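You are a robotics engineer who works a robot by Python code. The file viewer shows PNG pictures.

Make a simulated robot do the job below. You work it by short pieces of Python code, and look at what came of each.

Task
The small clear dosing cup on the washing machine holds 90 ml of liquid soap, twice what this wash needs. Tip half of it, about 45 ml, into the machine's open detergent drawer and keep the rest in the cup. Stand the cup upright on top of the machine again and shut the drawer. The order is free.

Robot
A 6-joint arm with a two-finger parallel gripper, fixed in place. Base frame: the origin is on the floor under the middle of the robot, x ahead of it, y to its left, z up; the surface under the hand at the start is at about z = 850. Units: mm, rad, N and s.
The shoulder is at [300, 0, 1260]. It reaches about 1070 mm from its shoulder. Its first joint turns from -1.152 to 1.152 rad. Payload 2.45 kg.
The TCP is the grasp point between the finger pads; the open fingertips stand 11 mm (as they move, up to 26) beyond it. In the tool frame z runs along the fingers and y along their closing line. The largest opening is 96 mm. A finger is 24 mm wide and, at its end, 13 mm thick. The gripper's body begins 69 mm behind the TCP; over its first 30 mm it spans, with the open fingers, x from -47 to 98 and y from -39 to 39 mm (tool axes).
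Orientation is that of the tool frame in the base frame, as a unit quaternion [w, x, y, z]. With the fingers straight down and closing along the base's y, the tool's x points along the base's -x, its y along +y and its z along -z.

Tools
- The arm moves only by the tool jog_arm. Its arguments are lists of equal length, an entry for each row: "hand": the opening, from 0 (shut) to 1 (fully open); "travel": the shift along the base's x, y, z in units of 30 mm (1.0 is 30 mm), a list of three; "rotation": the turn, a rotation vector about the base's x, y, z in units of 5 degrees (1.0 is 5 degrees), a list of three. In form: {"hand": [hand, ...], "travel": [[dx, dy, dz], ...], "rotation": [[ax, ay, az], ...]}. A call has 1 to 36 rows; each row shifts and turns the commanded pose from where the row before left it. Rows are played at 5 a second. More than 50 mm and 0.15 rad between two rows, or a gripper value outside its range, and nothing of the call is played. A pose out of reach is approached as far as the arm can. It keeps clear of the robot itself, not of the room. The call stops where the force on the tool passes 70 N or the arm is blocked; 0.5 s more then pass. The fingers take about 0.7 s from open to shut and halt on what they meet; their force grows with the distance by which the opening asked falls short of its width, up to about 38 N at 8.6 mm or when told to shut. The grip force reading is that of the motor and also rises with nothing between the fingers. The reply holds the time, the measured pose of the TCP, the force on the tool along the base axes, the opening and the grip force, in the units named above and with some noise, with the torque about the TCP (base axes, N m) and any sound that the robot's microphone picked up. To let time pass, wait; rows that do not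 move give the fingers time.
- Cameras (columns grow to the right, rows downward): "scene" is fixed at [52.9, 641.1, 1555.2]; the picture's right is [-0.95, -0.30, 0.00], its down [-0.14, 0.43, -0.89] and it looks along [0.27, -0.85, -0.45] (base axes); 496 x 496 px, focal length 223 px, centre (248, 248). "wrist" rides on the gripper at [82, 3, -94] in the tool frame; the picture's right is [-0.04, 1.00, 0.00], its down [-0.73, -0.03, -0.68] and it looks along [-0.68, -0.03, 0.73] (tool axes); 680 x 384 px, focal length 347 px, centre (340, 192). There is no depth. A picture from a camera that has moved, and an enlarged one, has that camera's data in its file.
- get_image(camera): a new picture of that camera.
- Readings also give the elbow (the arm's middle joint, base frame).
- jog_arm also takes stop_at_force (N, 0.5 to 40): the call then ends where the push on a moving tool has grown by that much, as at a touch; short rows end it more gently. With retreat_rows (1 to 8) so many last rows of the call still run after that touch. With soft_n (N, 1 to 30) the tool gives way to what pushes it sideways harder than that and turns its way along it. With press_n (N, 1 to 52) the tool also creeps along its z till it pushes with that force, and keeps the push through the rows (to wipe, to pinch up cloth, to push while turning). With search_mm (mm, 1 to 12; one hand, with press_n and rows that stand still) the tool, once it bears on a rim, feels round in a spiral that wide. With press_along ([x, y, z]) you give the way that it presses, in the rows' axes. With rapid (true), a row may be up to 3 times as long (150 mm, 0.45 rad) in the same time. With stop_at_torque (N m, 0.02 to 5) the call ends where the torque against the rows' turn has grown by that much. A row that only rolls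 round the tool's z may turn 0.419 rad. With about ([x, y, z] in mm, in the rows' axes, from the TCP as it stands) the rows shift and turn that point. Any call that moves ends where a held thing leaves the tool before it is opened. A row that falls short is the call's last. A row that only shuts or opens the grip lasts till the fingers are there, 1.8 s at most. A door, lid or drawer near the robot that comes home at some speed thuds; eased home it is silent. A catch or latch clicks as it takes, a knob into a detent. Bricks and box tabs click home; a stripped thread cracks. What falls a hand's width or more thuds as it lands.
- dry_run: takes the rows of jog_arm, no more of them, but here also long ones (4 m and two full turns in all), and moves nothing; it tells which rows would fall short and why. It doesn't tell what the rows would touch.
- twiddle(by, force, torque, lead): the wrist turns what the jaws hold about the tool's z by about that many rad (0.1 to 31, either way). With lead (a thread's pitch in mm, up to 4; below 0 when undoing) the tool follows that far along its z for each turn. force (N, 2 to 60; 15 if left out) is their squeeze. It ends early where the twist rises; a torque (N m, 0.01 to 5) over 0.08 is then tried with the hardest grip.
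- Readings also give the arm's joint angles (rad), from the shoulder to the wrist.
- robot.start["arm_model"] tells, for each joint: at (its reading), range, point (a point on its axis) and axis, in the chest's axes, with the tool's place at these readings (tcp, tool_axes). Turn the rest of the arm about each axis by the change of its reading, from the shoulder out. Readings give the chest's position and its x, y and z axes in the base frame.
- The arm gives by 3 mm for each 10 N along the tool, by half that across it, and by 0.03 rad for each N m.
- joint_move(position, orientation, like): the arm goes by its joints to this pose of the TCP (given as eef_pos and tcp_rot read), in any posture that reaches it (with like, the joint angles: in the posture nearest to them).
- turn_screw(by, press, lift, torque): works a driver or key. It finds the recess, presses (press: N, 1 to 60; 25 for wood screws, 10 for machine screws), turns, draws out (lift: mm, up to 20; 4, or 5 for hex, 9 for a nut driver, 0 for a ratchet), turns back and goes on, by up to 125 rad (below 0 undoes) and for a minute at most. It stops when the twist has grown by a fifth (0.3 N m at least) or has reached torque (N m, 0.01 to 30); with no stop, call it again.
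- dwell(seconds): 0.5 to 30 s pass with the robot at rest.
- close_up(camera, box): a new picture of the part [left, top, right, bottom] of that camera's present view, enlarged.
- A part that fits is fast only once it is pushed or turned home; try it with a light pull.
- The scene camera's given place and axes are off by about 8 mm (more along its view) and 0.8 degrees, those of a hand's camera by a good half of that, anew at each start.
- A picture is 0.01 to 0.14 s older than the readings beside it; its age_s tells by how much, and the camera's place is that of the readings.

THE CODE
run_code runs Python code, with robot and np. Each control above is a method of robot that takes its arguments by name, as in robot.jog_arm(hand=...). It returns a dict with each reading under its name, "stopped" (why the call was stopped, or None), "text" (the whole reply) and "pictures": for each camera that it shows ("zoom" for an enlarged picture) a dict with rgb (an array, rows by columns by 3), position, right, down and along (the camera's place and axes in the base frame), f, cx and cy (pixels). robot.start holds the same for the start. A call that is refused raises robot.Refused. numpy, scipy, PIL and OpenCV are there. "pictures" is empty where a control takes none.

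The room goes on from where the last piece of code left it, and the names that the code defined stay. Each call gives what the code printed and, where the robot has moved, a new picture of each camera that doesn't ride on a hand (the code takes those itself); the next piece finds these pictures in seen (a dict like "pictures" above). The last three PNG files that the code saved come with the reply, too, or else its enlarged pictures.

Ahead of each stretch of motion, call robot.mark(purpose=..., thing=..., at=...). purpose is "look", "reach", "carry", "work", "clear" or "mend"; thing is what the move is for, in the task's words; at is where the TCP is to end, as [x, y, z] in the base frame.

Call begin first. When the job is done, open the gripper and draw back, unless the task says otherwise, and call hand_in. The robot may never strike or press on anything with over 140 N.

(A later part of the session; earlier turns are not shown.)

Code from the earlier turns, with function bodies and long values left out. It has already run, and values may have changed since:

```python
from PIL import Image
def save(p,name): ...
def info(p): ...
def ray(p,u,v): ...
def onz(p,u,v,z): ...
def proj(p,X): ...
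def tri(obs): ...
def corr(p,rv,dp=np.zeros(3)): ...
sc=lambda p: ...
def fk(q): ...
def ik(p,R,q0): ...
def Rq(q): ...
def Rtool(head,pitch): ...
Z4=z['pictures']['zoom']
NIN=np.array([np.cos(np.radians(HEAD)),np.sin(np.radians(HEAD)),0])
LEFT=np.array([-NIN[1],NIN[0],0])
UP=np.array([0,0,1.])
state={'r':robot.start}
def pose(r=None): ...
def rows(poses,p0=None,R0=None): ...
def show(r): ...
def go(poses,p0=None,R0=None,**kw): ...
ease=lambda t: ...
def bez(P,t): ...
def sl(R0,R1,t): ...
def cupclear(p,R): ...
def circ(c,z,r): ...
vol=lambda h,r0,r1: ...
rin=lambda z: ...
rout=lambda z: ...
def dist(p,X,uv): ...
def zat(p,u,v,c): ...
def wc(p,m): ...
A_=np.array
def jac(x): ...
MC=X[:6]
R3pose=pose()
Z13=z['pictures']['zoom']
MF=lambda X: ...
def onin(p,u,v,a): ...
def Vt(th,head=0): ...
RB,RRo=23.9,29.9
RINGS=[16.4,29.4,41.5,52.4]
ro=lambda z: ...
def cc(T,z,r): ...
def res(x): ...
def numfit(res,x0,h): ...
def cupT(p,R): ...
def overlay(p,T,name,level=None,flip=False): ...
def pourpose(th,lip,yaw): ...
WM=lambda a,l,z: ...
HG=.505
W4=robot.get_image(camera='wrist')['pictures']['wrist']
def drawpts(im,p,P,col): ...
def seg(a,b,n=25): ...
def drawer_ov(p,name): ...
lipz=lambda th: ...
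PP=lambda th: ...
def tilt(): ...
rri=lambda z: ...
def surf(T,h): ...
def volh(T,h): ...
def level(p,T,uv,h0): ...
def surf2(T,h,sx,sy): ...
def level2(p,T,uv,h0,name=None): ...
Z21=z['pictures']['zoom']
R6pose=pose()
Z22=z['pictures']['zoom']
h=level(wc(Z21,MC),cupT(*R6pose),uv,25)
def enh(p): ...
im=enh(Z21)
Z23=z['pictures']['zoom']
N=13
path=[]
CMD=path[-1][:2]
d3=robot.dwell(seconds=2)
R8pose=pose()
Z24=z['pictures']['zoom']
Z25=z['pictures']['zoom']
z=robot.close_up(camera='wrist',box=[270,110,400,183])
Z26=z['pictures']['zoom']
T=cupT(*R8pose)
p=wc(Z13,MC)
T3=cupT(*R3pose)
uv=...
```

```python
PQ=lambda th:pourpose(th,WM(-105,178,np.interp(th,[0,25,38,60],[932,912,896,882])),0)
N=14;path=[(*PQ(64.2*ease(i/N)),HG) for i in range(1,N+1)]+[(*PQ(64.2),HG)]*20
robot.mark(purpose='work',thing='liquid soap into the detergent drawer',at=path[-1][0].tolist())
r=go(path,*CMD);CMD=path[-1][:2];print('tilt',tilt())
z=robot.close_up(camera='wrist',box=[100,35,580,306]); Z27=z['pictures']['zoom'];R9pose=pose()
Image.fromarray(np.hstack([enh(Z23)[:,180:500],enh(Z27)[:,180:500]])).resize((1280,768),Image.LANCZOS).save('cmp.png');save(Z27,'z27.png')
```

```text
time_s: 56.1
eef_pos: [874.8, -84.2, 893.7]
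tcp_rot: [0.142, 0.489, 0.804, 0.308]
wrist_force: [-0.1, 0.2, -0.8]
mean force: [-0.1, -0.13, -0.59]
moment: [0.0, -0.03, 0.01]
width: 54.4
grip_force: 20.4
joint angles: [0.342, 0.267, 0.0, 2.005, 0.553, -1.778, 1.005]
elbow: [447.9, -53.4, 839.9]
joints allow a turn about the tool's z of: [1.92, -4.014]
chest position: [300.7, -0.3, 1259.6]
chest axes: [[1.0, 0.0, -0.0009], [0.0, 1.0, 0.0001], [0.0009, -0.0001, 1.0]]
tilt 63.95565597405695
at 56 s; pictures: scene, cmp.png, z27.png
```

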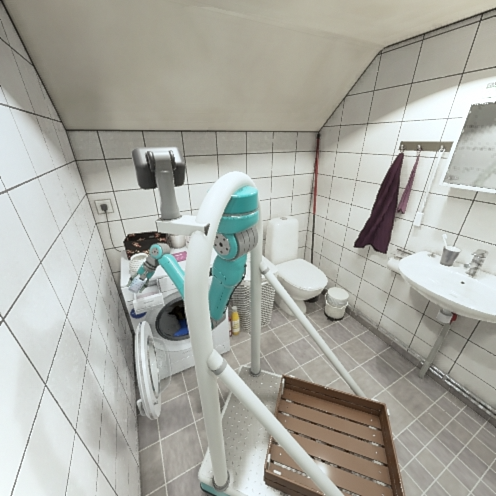

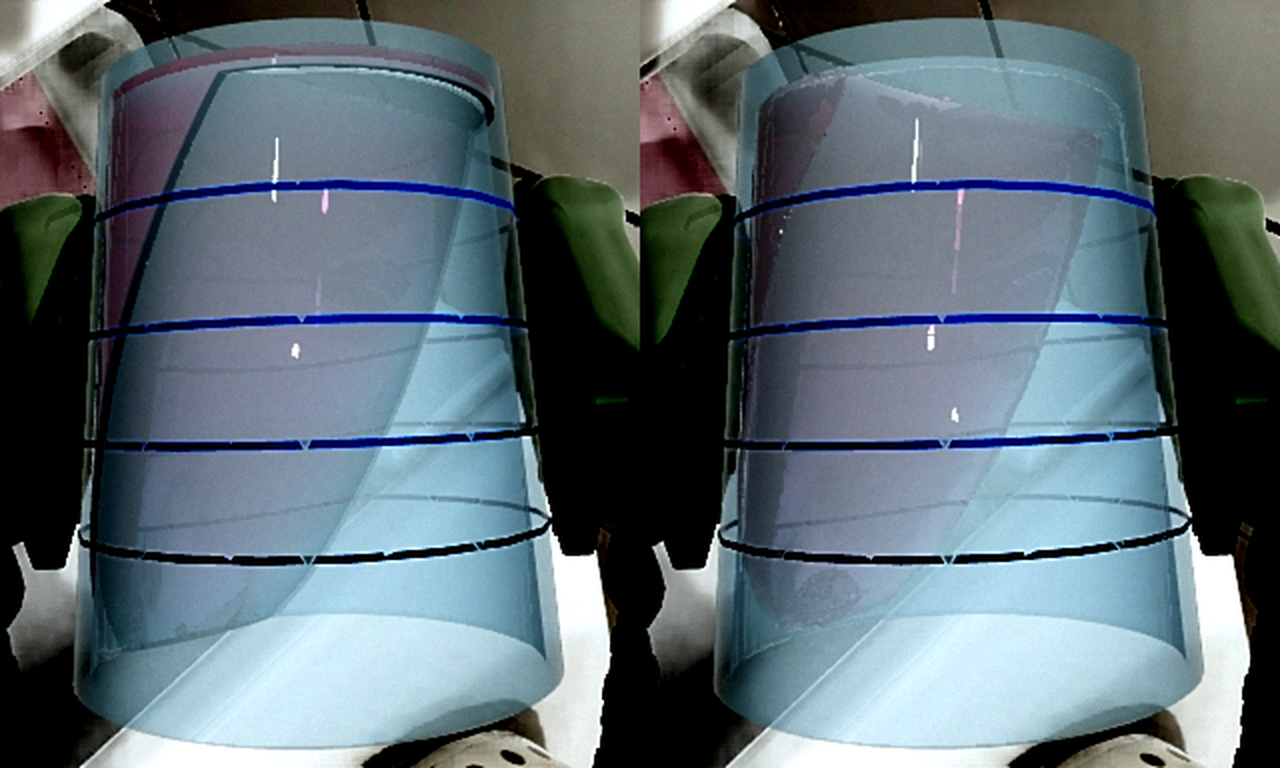

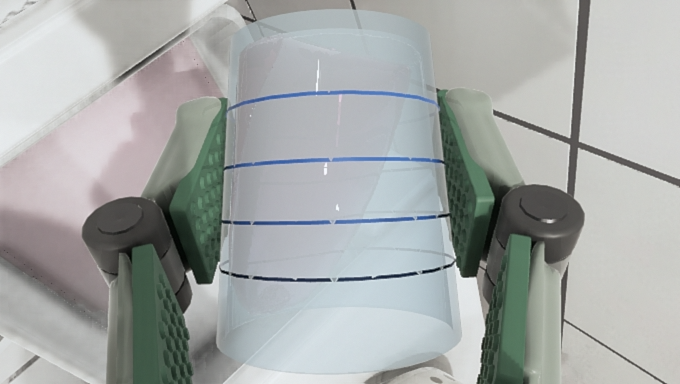

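```python
GS=R3pose[0].copy();RS=R3pose[1].copy()
pB,RB_=PQ(25);pE=GS+[0,0,9]
path=[(*PQ(th),HG) for th in(62.5,58.5,53,47,41,35,29.5,25)]
N=14
for i in range(1,N+1):
    s_=i/N;t=ease(.12+.88*s_);t=(t-ease(.12))/(1-ease(.12))
    p=bez([pB,pB+[0,0,25]-60*LEFT+30*NIN,pE+[0,0,40],pE],t);R=sl(RB_,RS,1-(1-min(s_/.75,1))**2);path.append((p,R,HG))
    T=cupT(p,R);print(i,MF(T[0]),cc(T,0,RB)[:,2].min().round())
robot.mark(purpose='carry',thing='dosing cup',at=GS.tolist())
r=go(path,*CMD);CMD=path[-1][:2];print('tilt',tilt(),pE)
W9=robot.get_image(camera='wrist')['pictures']['wrist'];R10pose=pose();overlay(wc(W9,MC),cupT(*pose()),'w9o.png')
z=robot.close_up(camera='wrist',box=[200,35,480,193]); Z28=z['pictures']['zoom']; save(Z28,'z28.png')
z=robot.close_up(camera='scene',box=[112,245,192,325]); Z29=z['pictures']['zoom']; save(Z29,'z29.png')
```

```text
1 [-138.58  207.3   863.75] 855.0
2 [-129.18  191.85  867.53] 861.0
3 [-116.4   171.47  871.99] 867.0
4 [-100.36  146.65  876.44] 872.0
5 [-81.9  118.78 880.16] 877.0
6 [-62.47  90.05 882.46] 881.0
7 [-43.88  62.99 882.87] 882.0
8 [-27.83  39.93 881.17] 881.0
9 [-15.53  22.4  877.57] 877.0
10 [ -7.38  10.86 872.64] 873.0
11 [ -2.97   4.6  867.25] 867.0
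12 [ -1.14   2.02 862.42] 862.0
13 [ -0.69   1.38 859.08] 859.0
14 [ -0.65   1.34 857.88] 858.0
time_s: 60.7
eef_pos: [829.4, -328.2, 890.4]
tcp_rot: [0.392, 0.335, 0.842, -0.156]
wrist_force: [0.0, 0.6, -0.5]
moment: [-0.01, 0.02, 0.0]
width: 54.4
grip_force: 20.2
joint angles: [0.48, 0.175, 0.0, 2.042, -0.215, -1.368, 0.225]
elbow: [404.3, -52.8, 830.0]
joints allow a turn about the tool's z of: [2.793, -3.142]
chest position: [300.7, -0.4, 1259.6]
chest axes: [[1.0, 0.0, -0.0009], [0.0, 1.0, 0.0001], [0.0009, -0.0001, 1.0]]
tilt 0.14700896786492545 [ 831.5 -328.1  892.1]
at 61 s; pictures: scene, w9o.png, z28.png, z29.png
```

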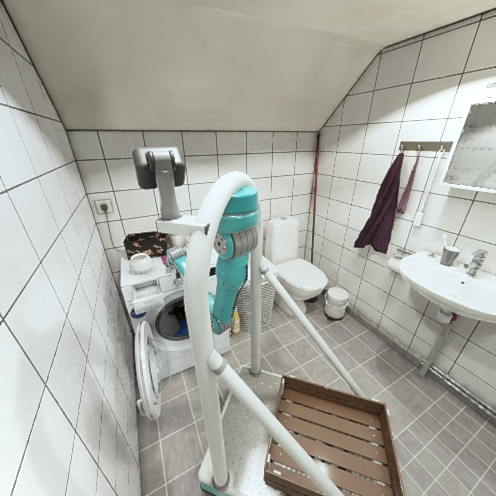

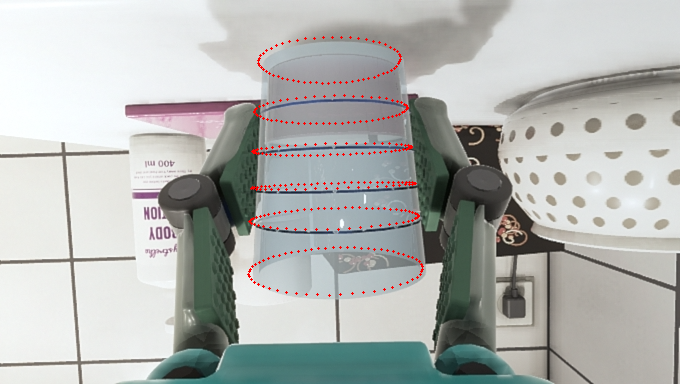

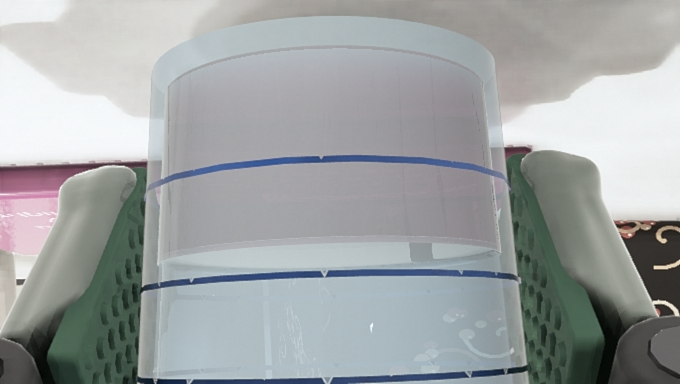

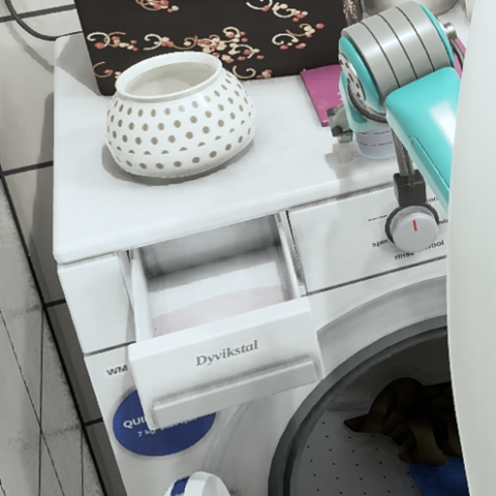

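```python
p=wc(Z28,MC);T=cupT(*R10pose)
print('ring2',numfit(lambda x:dist(p,cc(T,x[0],ro(x[0])+.5),A_([(325,274)],float)),[29],[.05]).x)
for uv,h0 in(((325,238),25),((325,270),26)):
    hh=numfit(lambda x:dist(p,cc(T,x[0],rri(x[0])),A_([uv],float)),[h0],[.05]).x[0];print('surf',hh,vol(hh-2.3,23,23+5.7*(hh-2.3)/67.7))
robot.mark(purpose='carry',thing='dosing cup',at=GS.tolist())
p0,R0=CMD
path=[(p0+A_([1.5,-.5,0])*min(1,i/2)+[0,0,-dz],R0,HG) for i,dz in enumerate([2,4,5.5,7,8,9],1)]
r=go(path,*CMD,stop_at_force=3);print(r['stopped']);CMD=path[-1][:2]
```

```text
ring2 [29.21]
surf 24.911240387452615 40.7738688104509
surf 24.670457078884514 40.30510695540125
time_s: 63.2
eef_pos: [833.5, -328.7, 883.2]
tcp_rot: [0.392, 0.334, 0.843, -0.156]
wrist_force: [0.0, 0.9, 0.3]
moment: [0.01, 0.0, 0.01]
width: 54.4
grip_force: 20.5
joint angles: [0.48, 0.171, 0.0, 2.026, -0.215, -1.347, 0.229]
elbow: [403.8, -53.7, 825.3]
joints allow a turn about the tool's z of: [2.793, -3.142]
chest position: [300.7, -0.3, 1259.7]
chest axes: [[1.0, 0.0, -0.0009], [0.0, 1.0, 0.0001], [0.0009, -0.0001, 1.0]]
stopped in row 6: the force on the tool changed by as much as was asked; the commanded pose now lies on the row's line, as far along as the tool got
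stopped in row 6: the force on the tool changed by as much as was asked; the commanded pose now lies on the row's line, as far along as the tool got
at 63 s; pictures: scene
```

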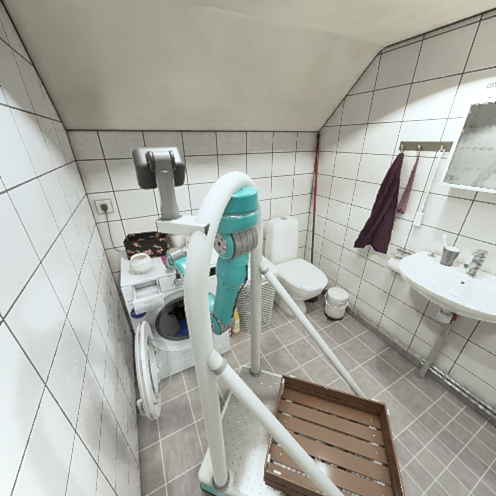

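```python
p0,R0=pose();RP=R0.copy()
PPUSH=WM(-232,174,818)
N=18;path=[(p0,R0,.7),(p0,R0,.85),(p0,R0,.85)];q=state['r']['joint angles']
def boxclear(p,R,hw):
    P=np.array([[x,s*y,z] for x in(-12,12) for s in(-1,1) for y,z in((hw,26),(hw+13,26),(hw+27,-30))]+[[x,y,z] for x in(-47,50,110) for y in(-39,0,39) for z in(-69,-110)],float)
    X=np.array([MF(x) for x in P@R.T+p])
    d=np.maximum(np.maximum(A_([-198,100,700])-X,X-A_([-38,246,834])),0);return np.linalg.norm(d,axis=1).min()
for i in range(1,N+1):
    t=ease(i/N);p=bez([p0,p0-RP[:,2]*110,WM(-290,140,915),PPUSH],t);h=.85*(1-np.clip((i-6)/8,0,1))
    path.append((p,RP,h));q=ik(p,RP,q);print(i,MF(p),round(h,2),q,'drawer',boxclear(p,RP,h*48).round(),'wrist',MF(fk(q)[2][5]))
rw=rows(path);print(np.linalg.norm(rw['travel'],axis=1)*30)
print(robot.dry_run(**rw)['text'])
z4=sc(Z4)
for a in(-230,-280,-330):print('door top',MF(onin(z4,205,203,a)))
z29=sc(Z29)
print('face',[MF(onin(z29,u,v,-183)) for u,v in((129,357),(310,305),(143,430),(322,380))],'handle',[MF(onin(z29,u,v,-183)) for u,v in((150,398),(308,355))])
```

```text
1 [ -4.79   1.59 884.8 ] 0.85 [ 0.48  0.17  0.    2.03 -0.22 -1.36  0.23] drawer 61.0 wrist [-174.32    1.59 1027.5 ]
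2 [-10.78   1.94 889.31] 0.85 [ 0.47  0.17  0.    2.05 -0.22 -1.37  0.23] drawer 61.0 wrist [-180.31    1.94 1032.02]
3 [-21.25   3.36 895.97] 0.85 [ 0.46  0.16  0.    2.08 -0.23 -1.4   0.23] drawer 62.0 wrist [-190.78    3.36 1038.68]
4 [-36.65   6.87 903.63] 0.85 [ 0.44  0.14  0.    2.13 -0.24 -1.43  0.24] drawer 60.0 wrist [-206.19    6.87 1046.34]
5 [-57.15  13.44 910.94] 0.85 [ 0.41  0.12  0.    2.18 -0.26 -1.46  0.25] drawer 60.0 wrist [-226.68   13.44 1053.65]
6 [-82.31  23.74 916.54] 0.85 [ 0.37  0.08  0.    2.24 -0.29 -1.5   0.28] drawer 57.0 wrist [-251.85   23.73 1059.25]
7 [-110.97   37.88  919.29] 0.74 [ 0.3   0.05  0.    2.29 -0.34 -1.53  0.32] drawer 61.0 wrist [-280.5    37.87 1062.  ]
8 [-141.23   55.34  918.4 ] 0.64 [ 0.22  0.01  0.    2.34 -0.4  -1.55  0.37] drawer 58.0 wrist [-310.77   55.33 1061.11]
9 [-170.73   75.04  913.54] 0.53 [ 0.13 -0.03  0.    2.36 -0.47 -1.57  0.44] drawer 54.0 wrist [-340.26   75.03 1056.25]
10 [-197.02   95.51  904.89] 0.42 [ 0.03 -0.06  0.    2.37 -0.53 -1.58  0.51] drawer 45.0 wrist [-366.55   95.49 1047.6 ]
11 [-218.02  115.19  893.07] 0.32 [-0.05 -0.08  0.    2.36 -0.59 -1.58  0.58] drawer 34.0 wrist [-387.56  115.16 1035.78]
12 [-232.5   132.72  879.07] 0.21 [-0.12 -0.09  0.    2.33 -0.63 -1.58  0.65] drawer 29.0 wrist [-402.03  132.68 1021.78]
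13 [-240.26  147.17  864.13] 0.11 [-0.17 -0.1   0.    2.29 -0.66 -1.57  0.71] drawer 27.0 wrist [-409.8   147.14 1006.84]
14 [-242.25  158.17  849.58] 0.0 [-0.19 -0.1   0.    2.25 -0.67 -1.55  0.75] drawer 18.0 wrist [-411.78  158.13  992.29]
15 [-240.26  165.83  836.7 ] 0.0 [-0.2  -0.1   0.    2.21 -0.67 -1.52  0.77] drawer 15.0 wrist [-409.79  165.79  979.41]
16 [-236.55  170.65  826.62] 0.0 [-0.2  -0.09  0.    2.18 -0.67 -1.5   0.79] drawer 11.0 wrist [-406.08  170.6   969.33]
17 [-233.28  173.21  820.2 ] 0.0 [-0.19 -0.09  0.    2.16 -0.67 -1.48  0.8 ] drawer 8.0 wrist [-402.81  173.16  962.91]
18 [-232.  174.  818.] 0.0 [-0.19 -0.09  0.    2.15 -0.67 -1.48  0.8 ] drawer 6.0 wrist [-401.53  173.95  960.71]
[ 0.    0.    0.    2.51  7.51 12.49 17.56 22.73 27.76 32.07 34.95 35.8  34.42 31.12 26.7  22.19 18.35 15.12 11.77  7.64  2.66]
every row is in reach
door top [-230.    223.09  726.99]
door top [-280.    220.32  768.54]
door top [-330.    217.54  810.1 ]
face [array([-183.  ,  245.4 ,  825.03]), array([-183.  ,  105.62,  825.21]), array([-183.  ,  250.01,  750.51]), array([-183.  ,  108.33,  745.08])] handle [array([-183.  ,  238.89,  779.85]), array([-183.  ,  115.2 ,  775.39])]
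at 63 s; pictures: scene
```

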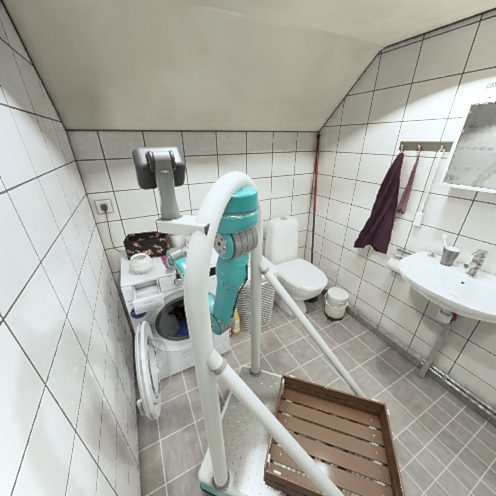

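```python
robot.mark(purpose='clear',thing='dosing cup',at=path[9][0].tolist())
k=10
r=go(path[:3],p0,R0)
z=robot.close_up(camera='wrist',box=[200,35,480,193]); Z30=z['pictures']['zoom']; save(Z30,'z30.png');R11pose=pose()
robot.mark(purpose='reach',thing='detergent drawer front',at=PPUSH.tolist())
r=go(path[3:],p0,R0);CMD=path[-1][:2];print(MF(pose()[0]))
W10=robot.get_image(camera='wrist')['pictures']['wrist'];save(W10,'w10.png')
z=robot.close_up(camera='scene',box=[112,240,202,330]); Z31=z['pictures']['zoom']; save(Z31,'z31.png')
```

```text
time_s: 64.8
eef_pos: [833.5, -328.7, 883.5]
tcp_rot: [0.392, 0.335, 0.842, -0.157]
wrist_force: [0.8, -0.2, 0.1]
mean force: [-0.04, -0.02, -0.09]
moment: [-0.01, 0.02, -0.04]
width: 81.0
grip_force: 0.0
joint angles: [0.48, 0.171, 0.0, 2.026, -0.216, -1.351, 0.229]
elbow: [403.8, -53.7, 825.3]
joints allow a turn about the tool's z of: [2.793, -3.142]
chest position: [300.7, -0.3, 1259.7]
chest axes: [[1.0, 0.0, -0.0009], [0.0, 1.0, 0.0001], [0.0009, -0.0001, 1.0]]
time_s: 68.7
eef_pos: [783.6, -45.7, 818.5]
tcp_rot: [0.391, 0.336, 0.842, -0.16]
wrist_force: [0.1, 0.4, 0.5]
moment: [0.04, -0.01, 0.03]
width: 0.1
grip_force: 30.6
joint angles: [-0.197, -0.094, 0.0, 2.15, -0.684, -1.482, 0.81]
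elbow: [295.2, -2.6, 812.9]
joints allow a turn about the tool's z of: [2.094, -3.665]
chest position: [300.6, -0.1, 1259.7]
chest axes: [[1.0, 0.0, -0.0008], [0.0, 1.0, -0.0001], [0.0008, 0.0001, 1.0]]
[-233.26  173.31  818.5 ]
at 69 s; pictures: scene, z30.png, w10.png, z31.png
```

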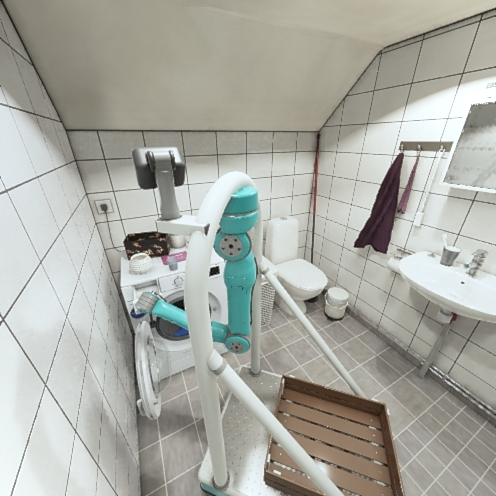

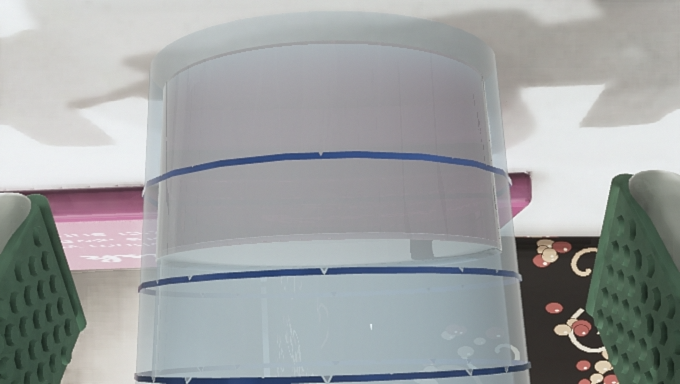

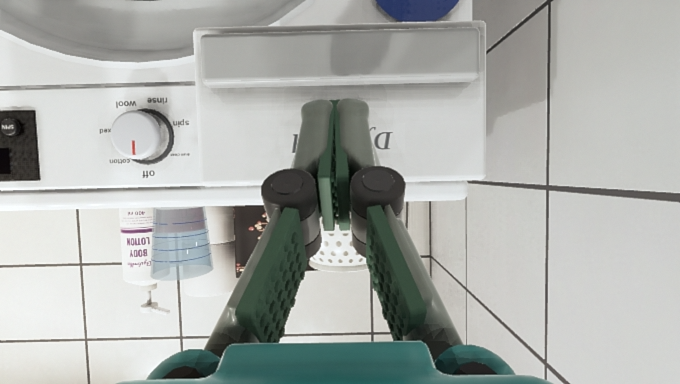

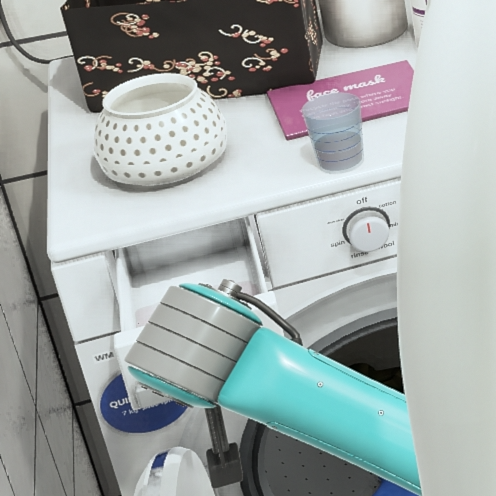

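```python
w10=wc(W10,MC)
for a,b in[((194.5,30),(322,380)),((486,21),(143,430)),((201,186),(310,305)),((485,181),(129,357))]:
    X_,e_=tri([(w10,*a),(z29,*b)]);print(MF(X_),e_)
# by the wrist views alone: the top outer corner at the drawer's left end
X_,e_=tri([(w10,201,186),(wc(W4,MC),-20,20)]) if False else (None,None)
z=robot.close_up(camera='wrist',box=[170,10,510,202]); save(z['pictures']['zoom'],'z32.png')
for a in(-176,-183,-190):print(a,[MF(onin(w10,u,v,a)) for u,v in((194.5,30),(486,21),(201,186),(485,181),(340,85))])
print('machine',[MF(onin(w10,u,v,-38)) for u,v in((468,195),(466,183),(0,191),(100,190),(100,87))])
p,R=pose();print('tips',[MF(p+R@A_([x,0,26])) for x in(-12,12)])
```

```text
[-194.6   109.13  754.33] [array([-0.4, -0.4]), array([-0.1, -0.3])]
[-171.07  249.07  743.82] [array([ 4.6, -4.4]), array([ 1.9, -3.2])]
[-183.37  104.86  824.85] [array([1.8, 0.7]), array([1.2, 0.2])]
[-181.29  243.97  824.86] [array([ 3.6, -1.4]), array([ 1.9, -1.7])]
-176 [array([-176.  ,  101.23,  746.78]), array([-176.  ,  244.89,  747.89]), array([-176.  ,  100.74,  824.68]), array([-176.  ,  244.25,  825.66]), array([-176.  ,  173.14,  776.17])]
-183 [array([-183.  ,  104.27,  749.69]), array([-183.  ,  242.19,  750.76]), array([-183.  ,  103.81,  824.48]), array([-183.  ,  241.58,  825.42]), array([-183.  ,  173.31,  777.91])]
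-190 [array([-190.  ,  107.32,  752.61]), array([-190.  ,  239.48,  753.63]), array([-190.  ,  106.87,  824.28]), array([-190.  ,  238.9 ,  825.18]), array([-190.  ,  173.48,  779.65])]
machine [array([-38.  , 281.98, 842.57]), array([-38.  , 280.27, 831.78]), array([ -38.  , -149.6 ,  828.71]), array([-38.  , -54.3 , 830.06]), array([-38.  , -48.17, 736.5 ])]
tips [array([-205.63,  173.07,  810.97]), array([-221.07,  173.05,  792.59])]
at 69 s; pictures: z32.png
```

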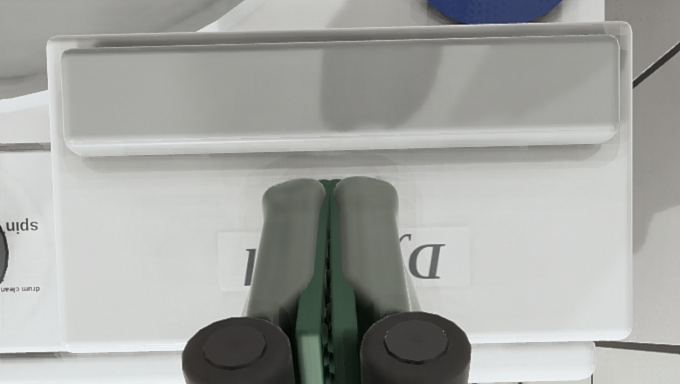

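```python
p0,R0=CMD
steps=[4,6]+[8]*16+[5,4]+[2.5]*10
ss=np.cumsum(steps);print(ss[-1],len(ss))
path=[(p0+NIN*s_,R0,0) for s_ in ss]
robot.mark(purpose='work',thing='detergent drawer shut',at=(p0+NIN*155).tolist())
r=go(path,*CMD,stop_at_force=14);print(MF(pose()[0]));CMD=path[-1][:2]
W11=robot.get_image(camera='wrist')['pictures']['wrist'];save(W11,'w11.png')
z=robot.close_up(camera='scene',box=[112,245,192,325]); Z33=z['pictures']['zoom']; save(Z33,'z33.png')
```

```text
172.0 30
time_s: 77.0
eef_pos: [907.4, -161.9, 818.0]
tcp_rot: [0.392, 0.335, 0.842, -0.159]
wrist_force: [-1.5, 0.7, -1.1]
moment: [0.04, 0.03, -0.03]
width: 0.1
grip_force: 29.9
joint angles: [0.093, 0.164, 0.0, 1.852, -0.518, -1.304, 0.616]
elbow: [412.9, -8.6, 828.3]
joints allow a turn about the tool's z of: [2.269, -3.491]
chest position: [300.7, -0.2, 1259.7]
chest axes: [[1.0, 0.0, -0.0009], [0.0, 1.0, 0.0], [0.0009, 0.0, 1.0]]
[-63.47 173.64 818.  ]
at 77 s; pictures: scene, w11.png, z33.png
```

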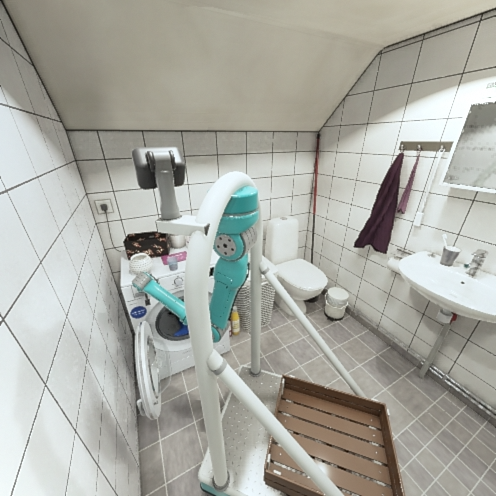

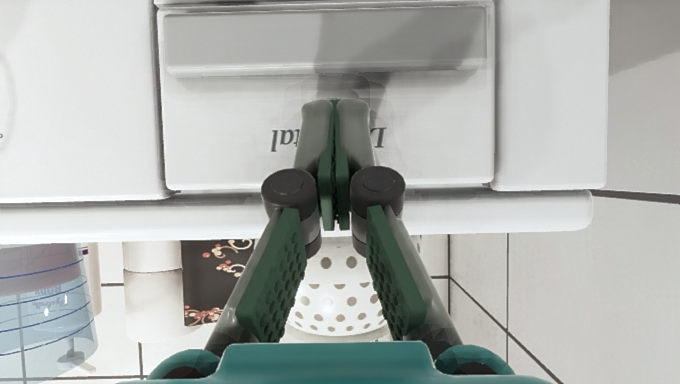

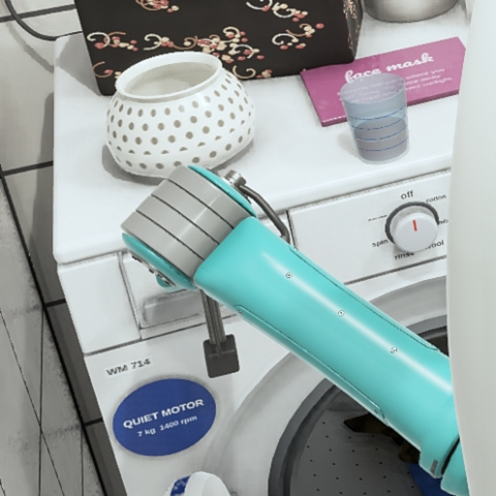

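```python
p0,R0=CMD
path=[(p0+NIN*1.5*i,R0,0) for i in range(1,11)]
robot.mark(purpose='work',thing='detergent drawer shut',at=(p0+NIN*6).tolist())
r=go(path,*CMD,stop_at_force=8);print(MF(pose()[0]))
W12=robot.get_image(camera='wrist')['pictures']['wrist'];save(W12,'w12.png')
```

```text
time_s: 78.7
eef_pos: [908.1, -163.9, 818.7]
tcp_rot: [0.393, 0.335, 0.842, -0.159]
wrist_force: [-1.8, 1.5, 0.2]
moment: [-0.02, 0.02, -0.02]
width: 0.1
grip_force: 31.1
joint angles: [0.094, 0.164, 0.0, 1.852, -0.517, -1.302, 0.614]
elbow: [415.2, -11.7, 827.6]
joints allow a turn about the tool's z of: [2.269, -3.491]
chest position: [300.7, -0.2, 1259.7]
chest axes: [[1.0, -0.0001, -0.0009], [0.0001, 1.0, 0.0], [0.0009, 0.0, 1.0]]
stopped in row 4: the force on the tool changed by as much as was asked; the commanded pose now lies on the row's line, as far along as the tool got
[-61.58 172.67 818.7 ]
at 79 s; pictures: scene, w12.png
```

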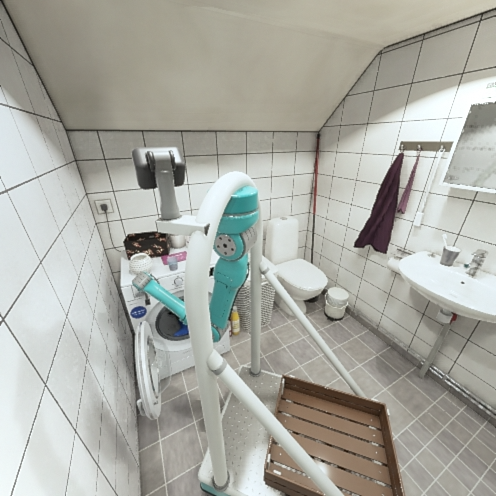

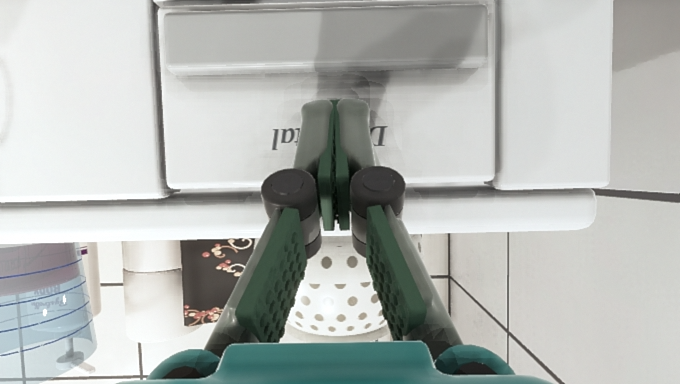

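```python
p0,R0=pose();pF=p0-NIN*120+UP*55-LEFT*20;N=9
path=[(bez([p0,p0-NIN*60,pF],ease(i/N)),R0,float(np.clip((i-2)/5,0,1))) for i in range(1,N+1)]
robot.mark(purpose='clear',thing='detergent drawer',at=pF.tolist())
r=go(path,p0,R0)
W13=robot.get_image(camera='wrist')['pictures']['wrist'];save(W13,'w13.png')
z=robot.close_up(camera='scene',box=[110,215,230,335]); save(z['pictures']['zoom'],'z34.png')
z=robot.close_up(camera='scene',box=[155,240,195,280]); save(z['pictures']['zoom'],'z35.png')
p=wc(Z30,MC);T=cupT(*R11pose)
r2=numfit(lambda x:dist(p,cc(T,x[0],ro(x[0])+.5),A_([(325,271)],float)),[29],[.05]).x[0]
hh=numfit(lambda x:dist(p,cc(T,x[0],rri(x[0])),A_([(325,233)],float)),[25],[.05]).x[0]
print(r2,hh,'ring scale ml',50-(r2-hh)*1.98)
```

```text
time_s: 80.9
eef_pos: [812.0, -96.0, 872.7]
tcp_rot: [0.393, 0.334, 0.842, -0.159]
wrist_force: [0.0, -0.1, 0.0]
moment: [-0.01, -0.01, 0.02]
width: 95.9
grip_force: 0.0
joint angles: [-0.052, 0.007, 0.0, 2.194, -0.593, -1.522, 0.623]
elbow: [345.9, 0.4, 813.6]
joints allow a turn about the tool's z of: [2.269, -3.491]
chest position: [300.7, -0.1, 1259.7]
chest axes: [[1.0, 0.0, -0.0008], [0.0, 1.0, -0.0001], [0.0008, 0.0001, 1.0]]
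29.74630694233481 25.180036050629116 ring scale ml 40.95878363442272
at 81 s; pictures: scene, w13.png, z34.png, z35.png
```

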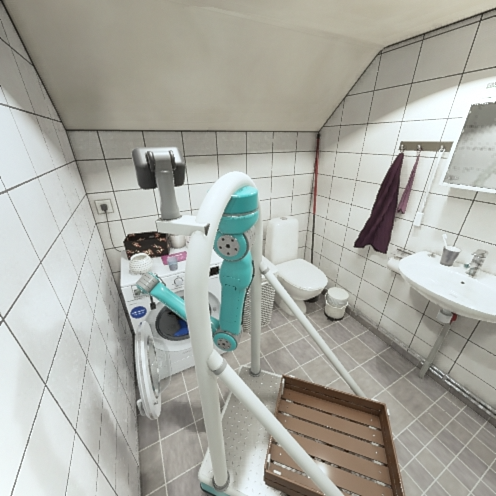

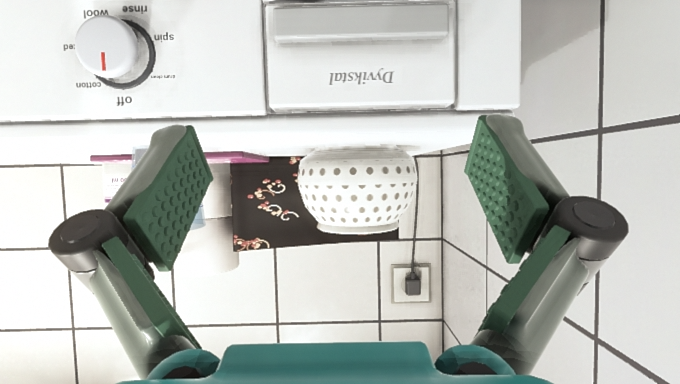

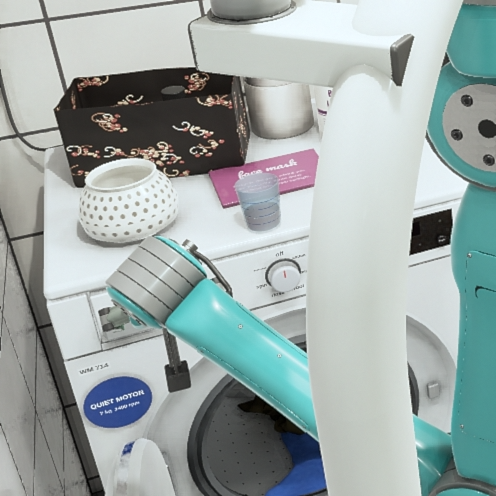

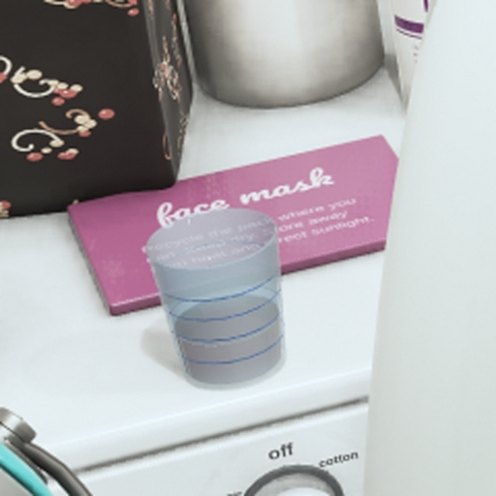

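Request:
hand_in()

```text
Handed in.
```

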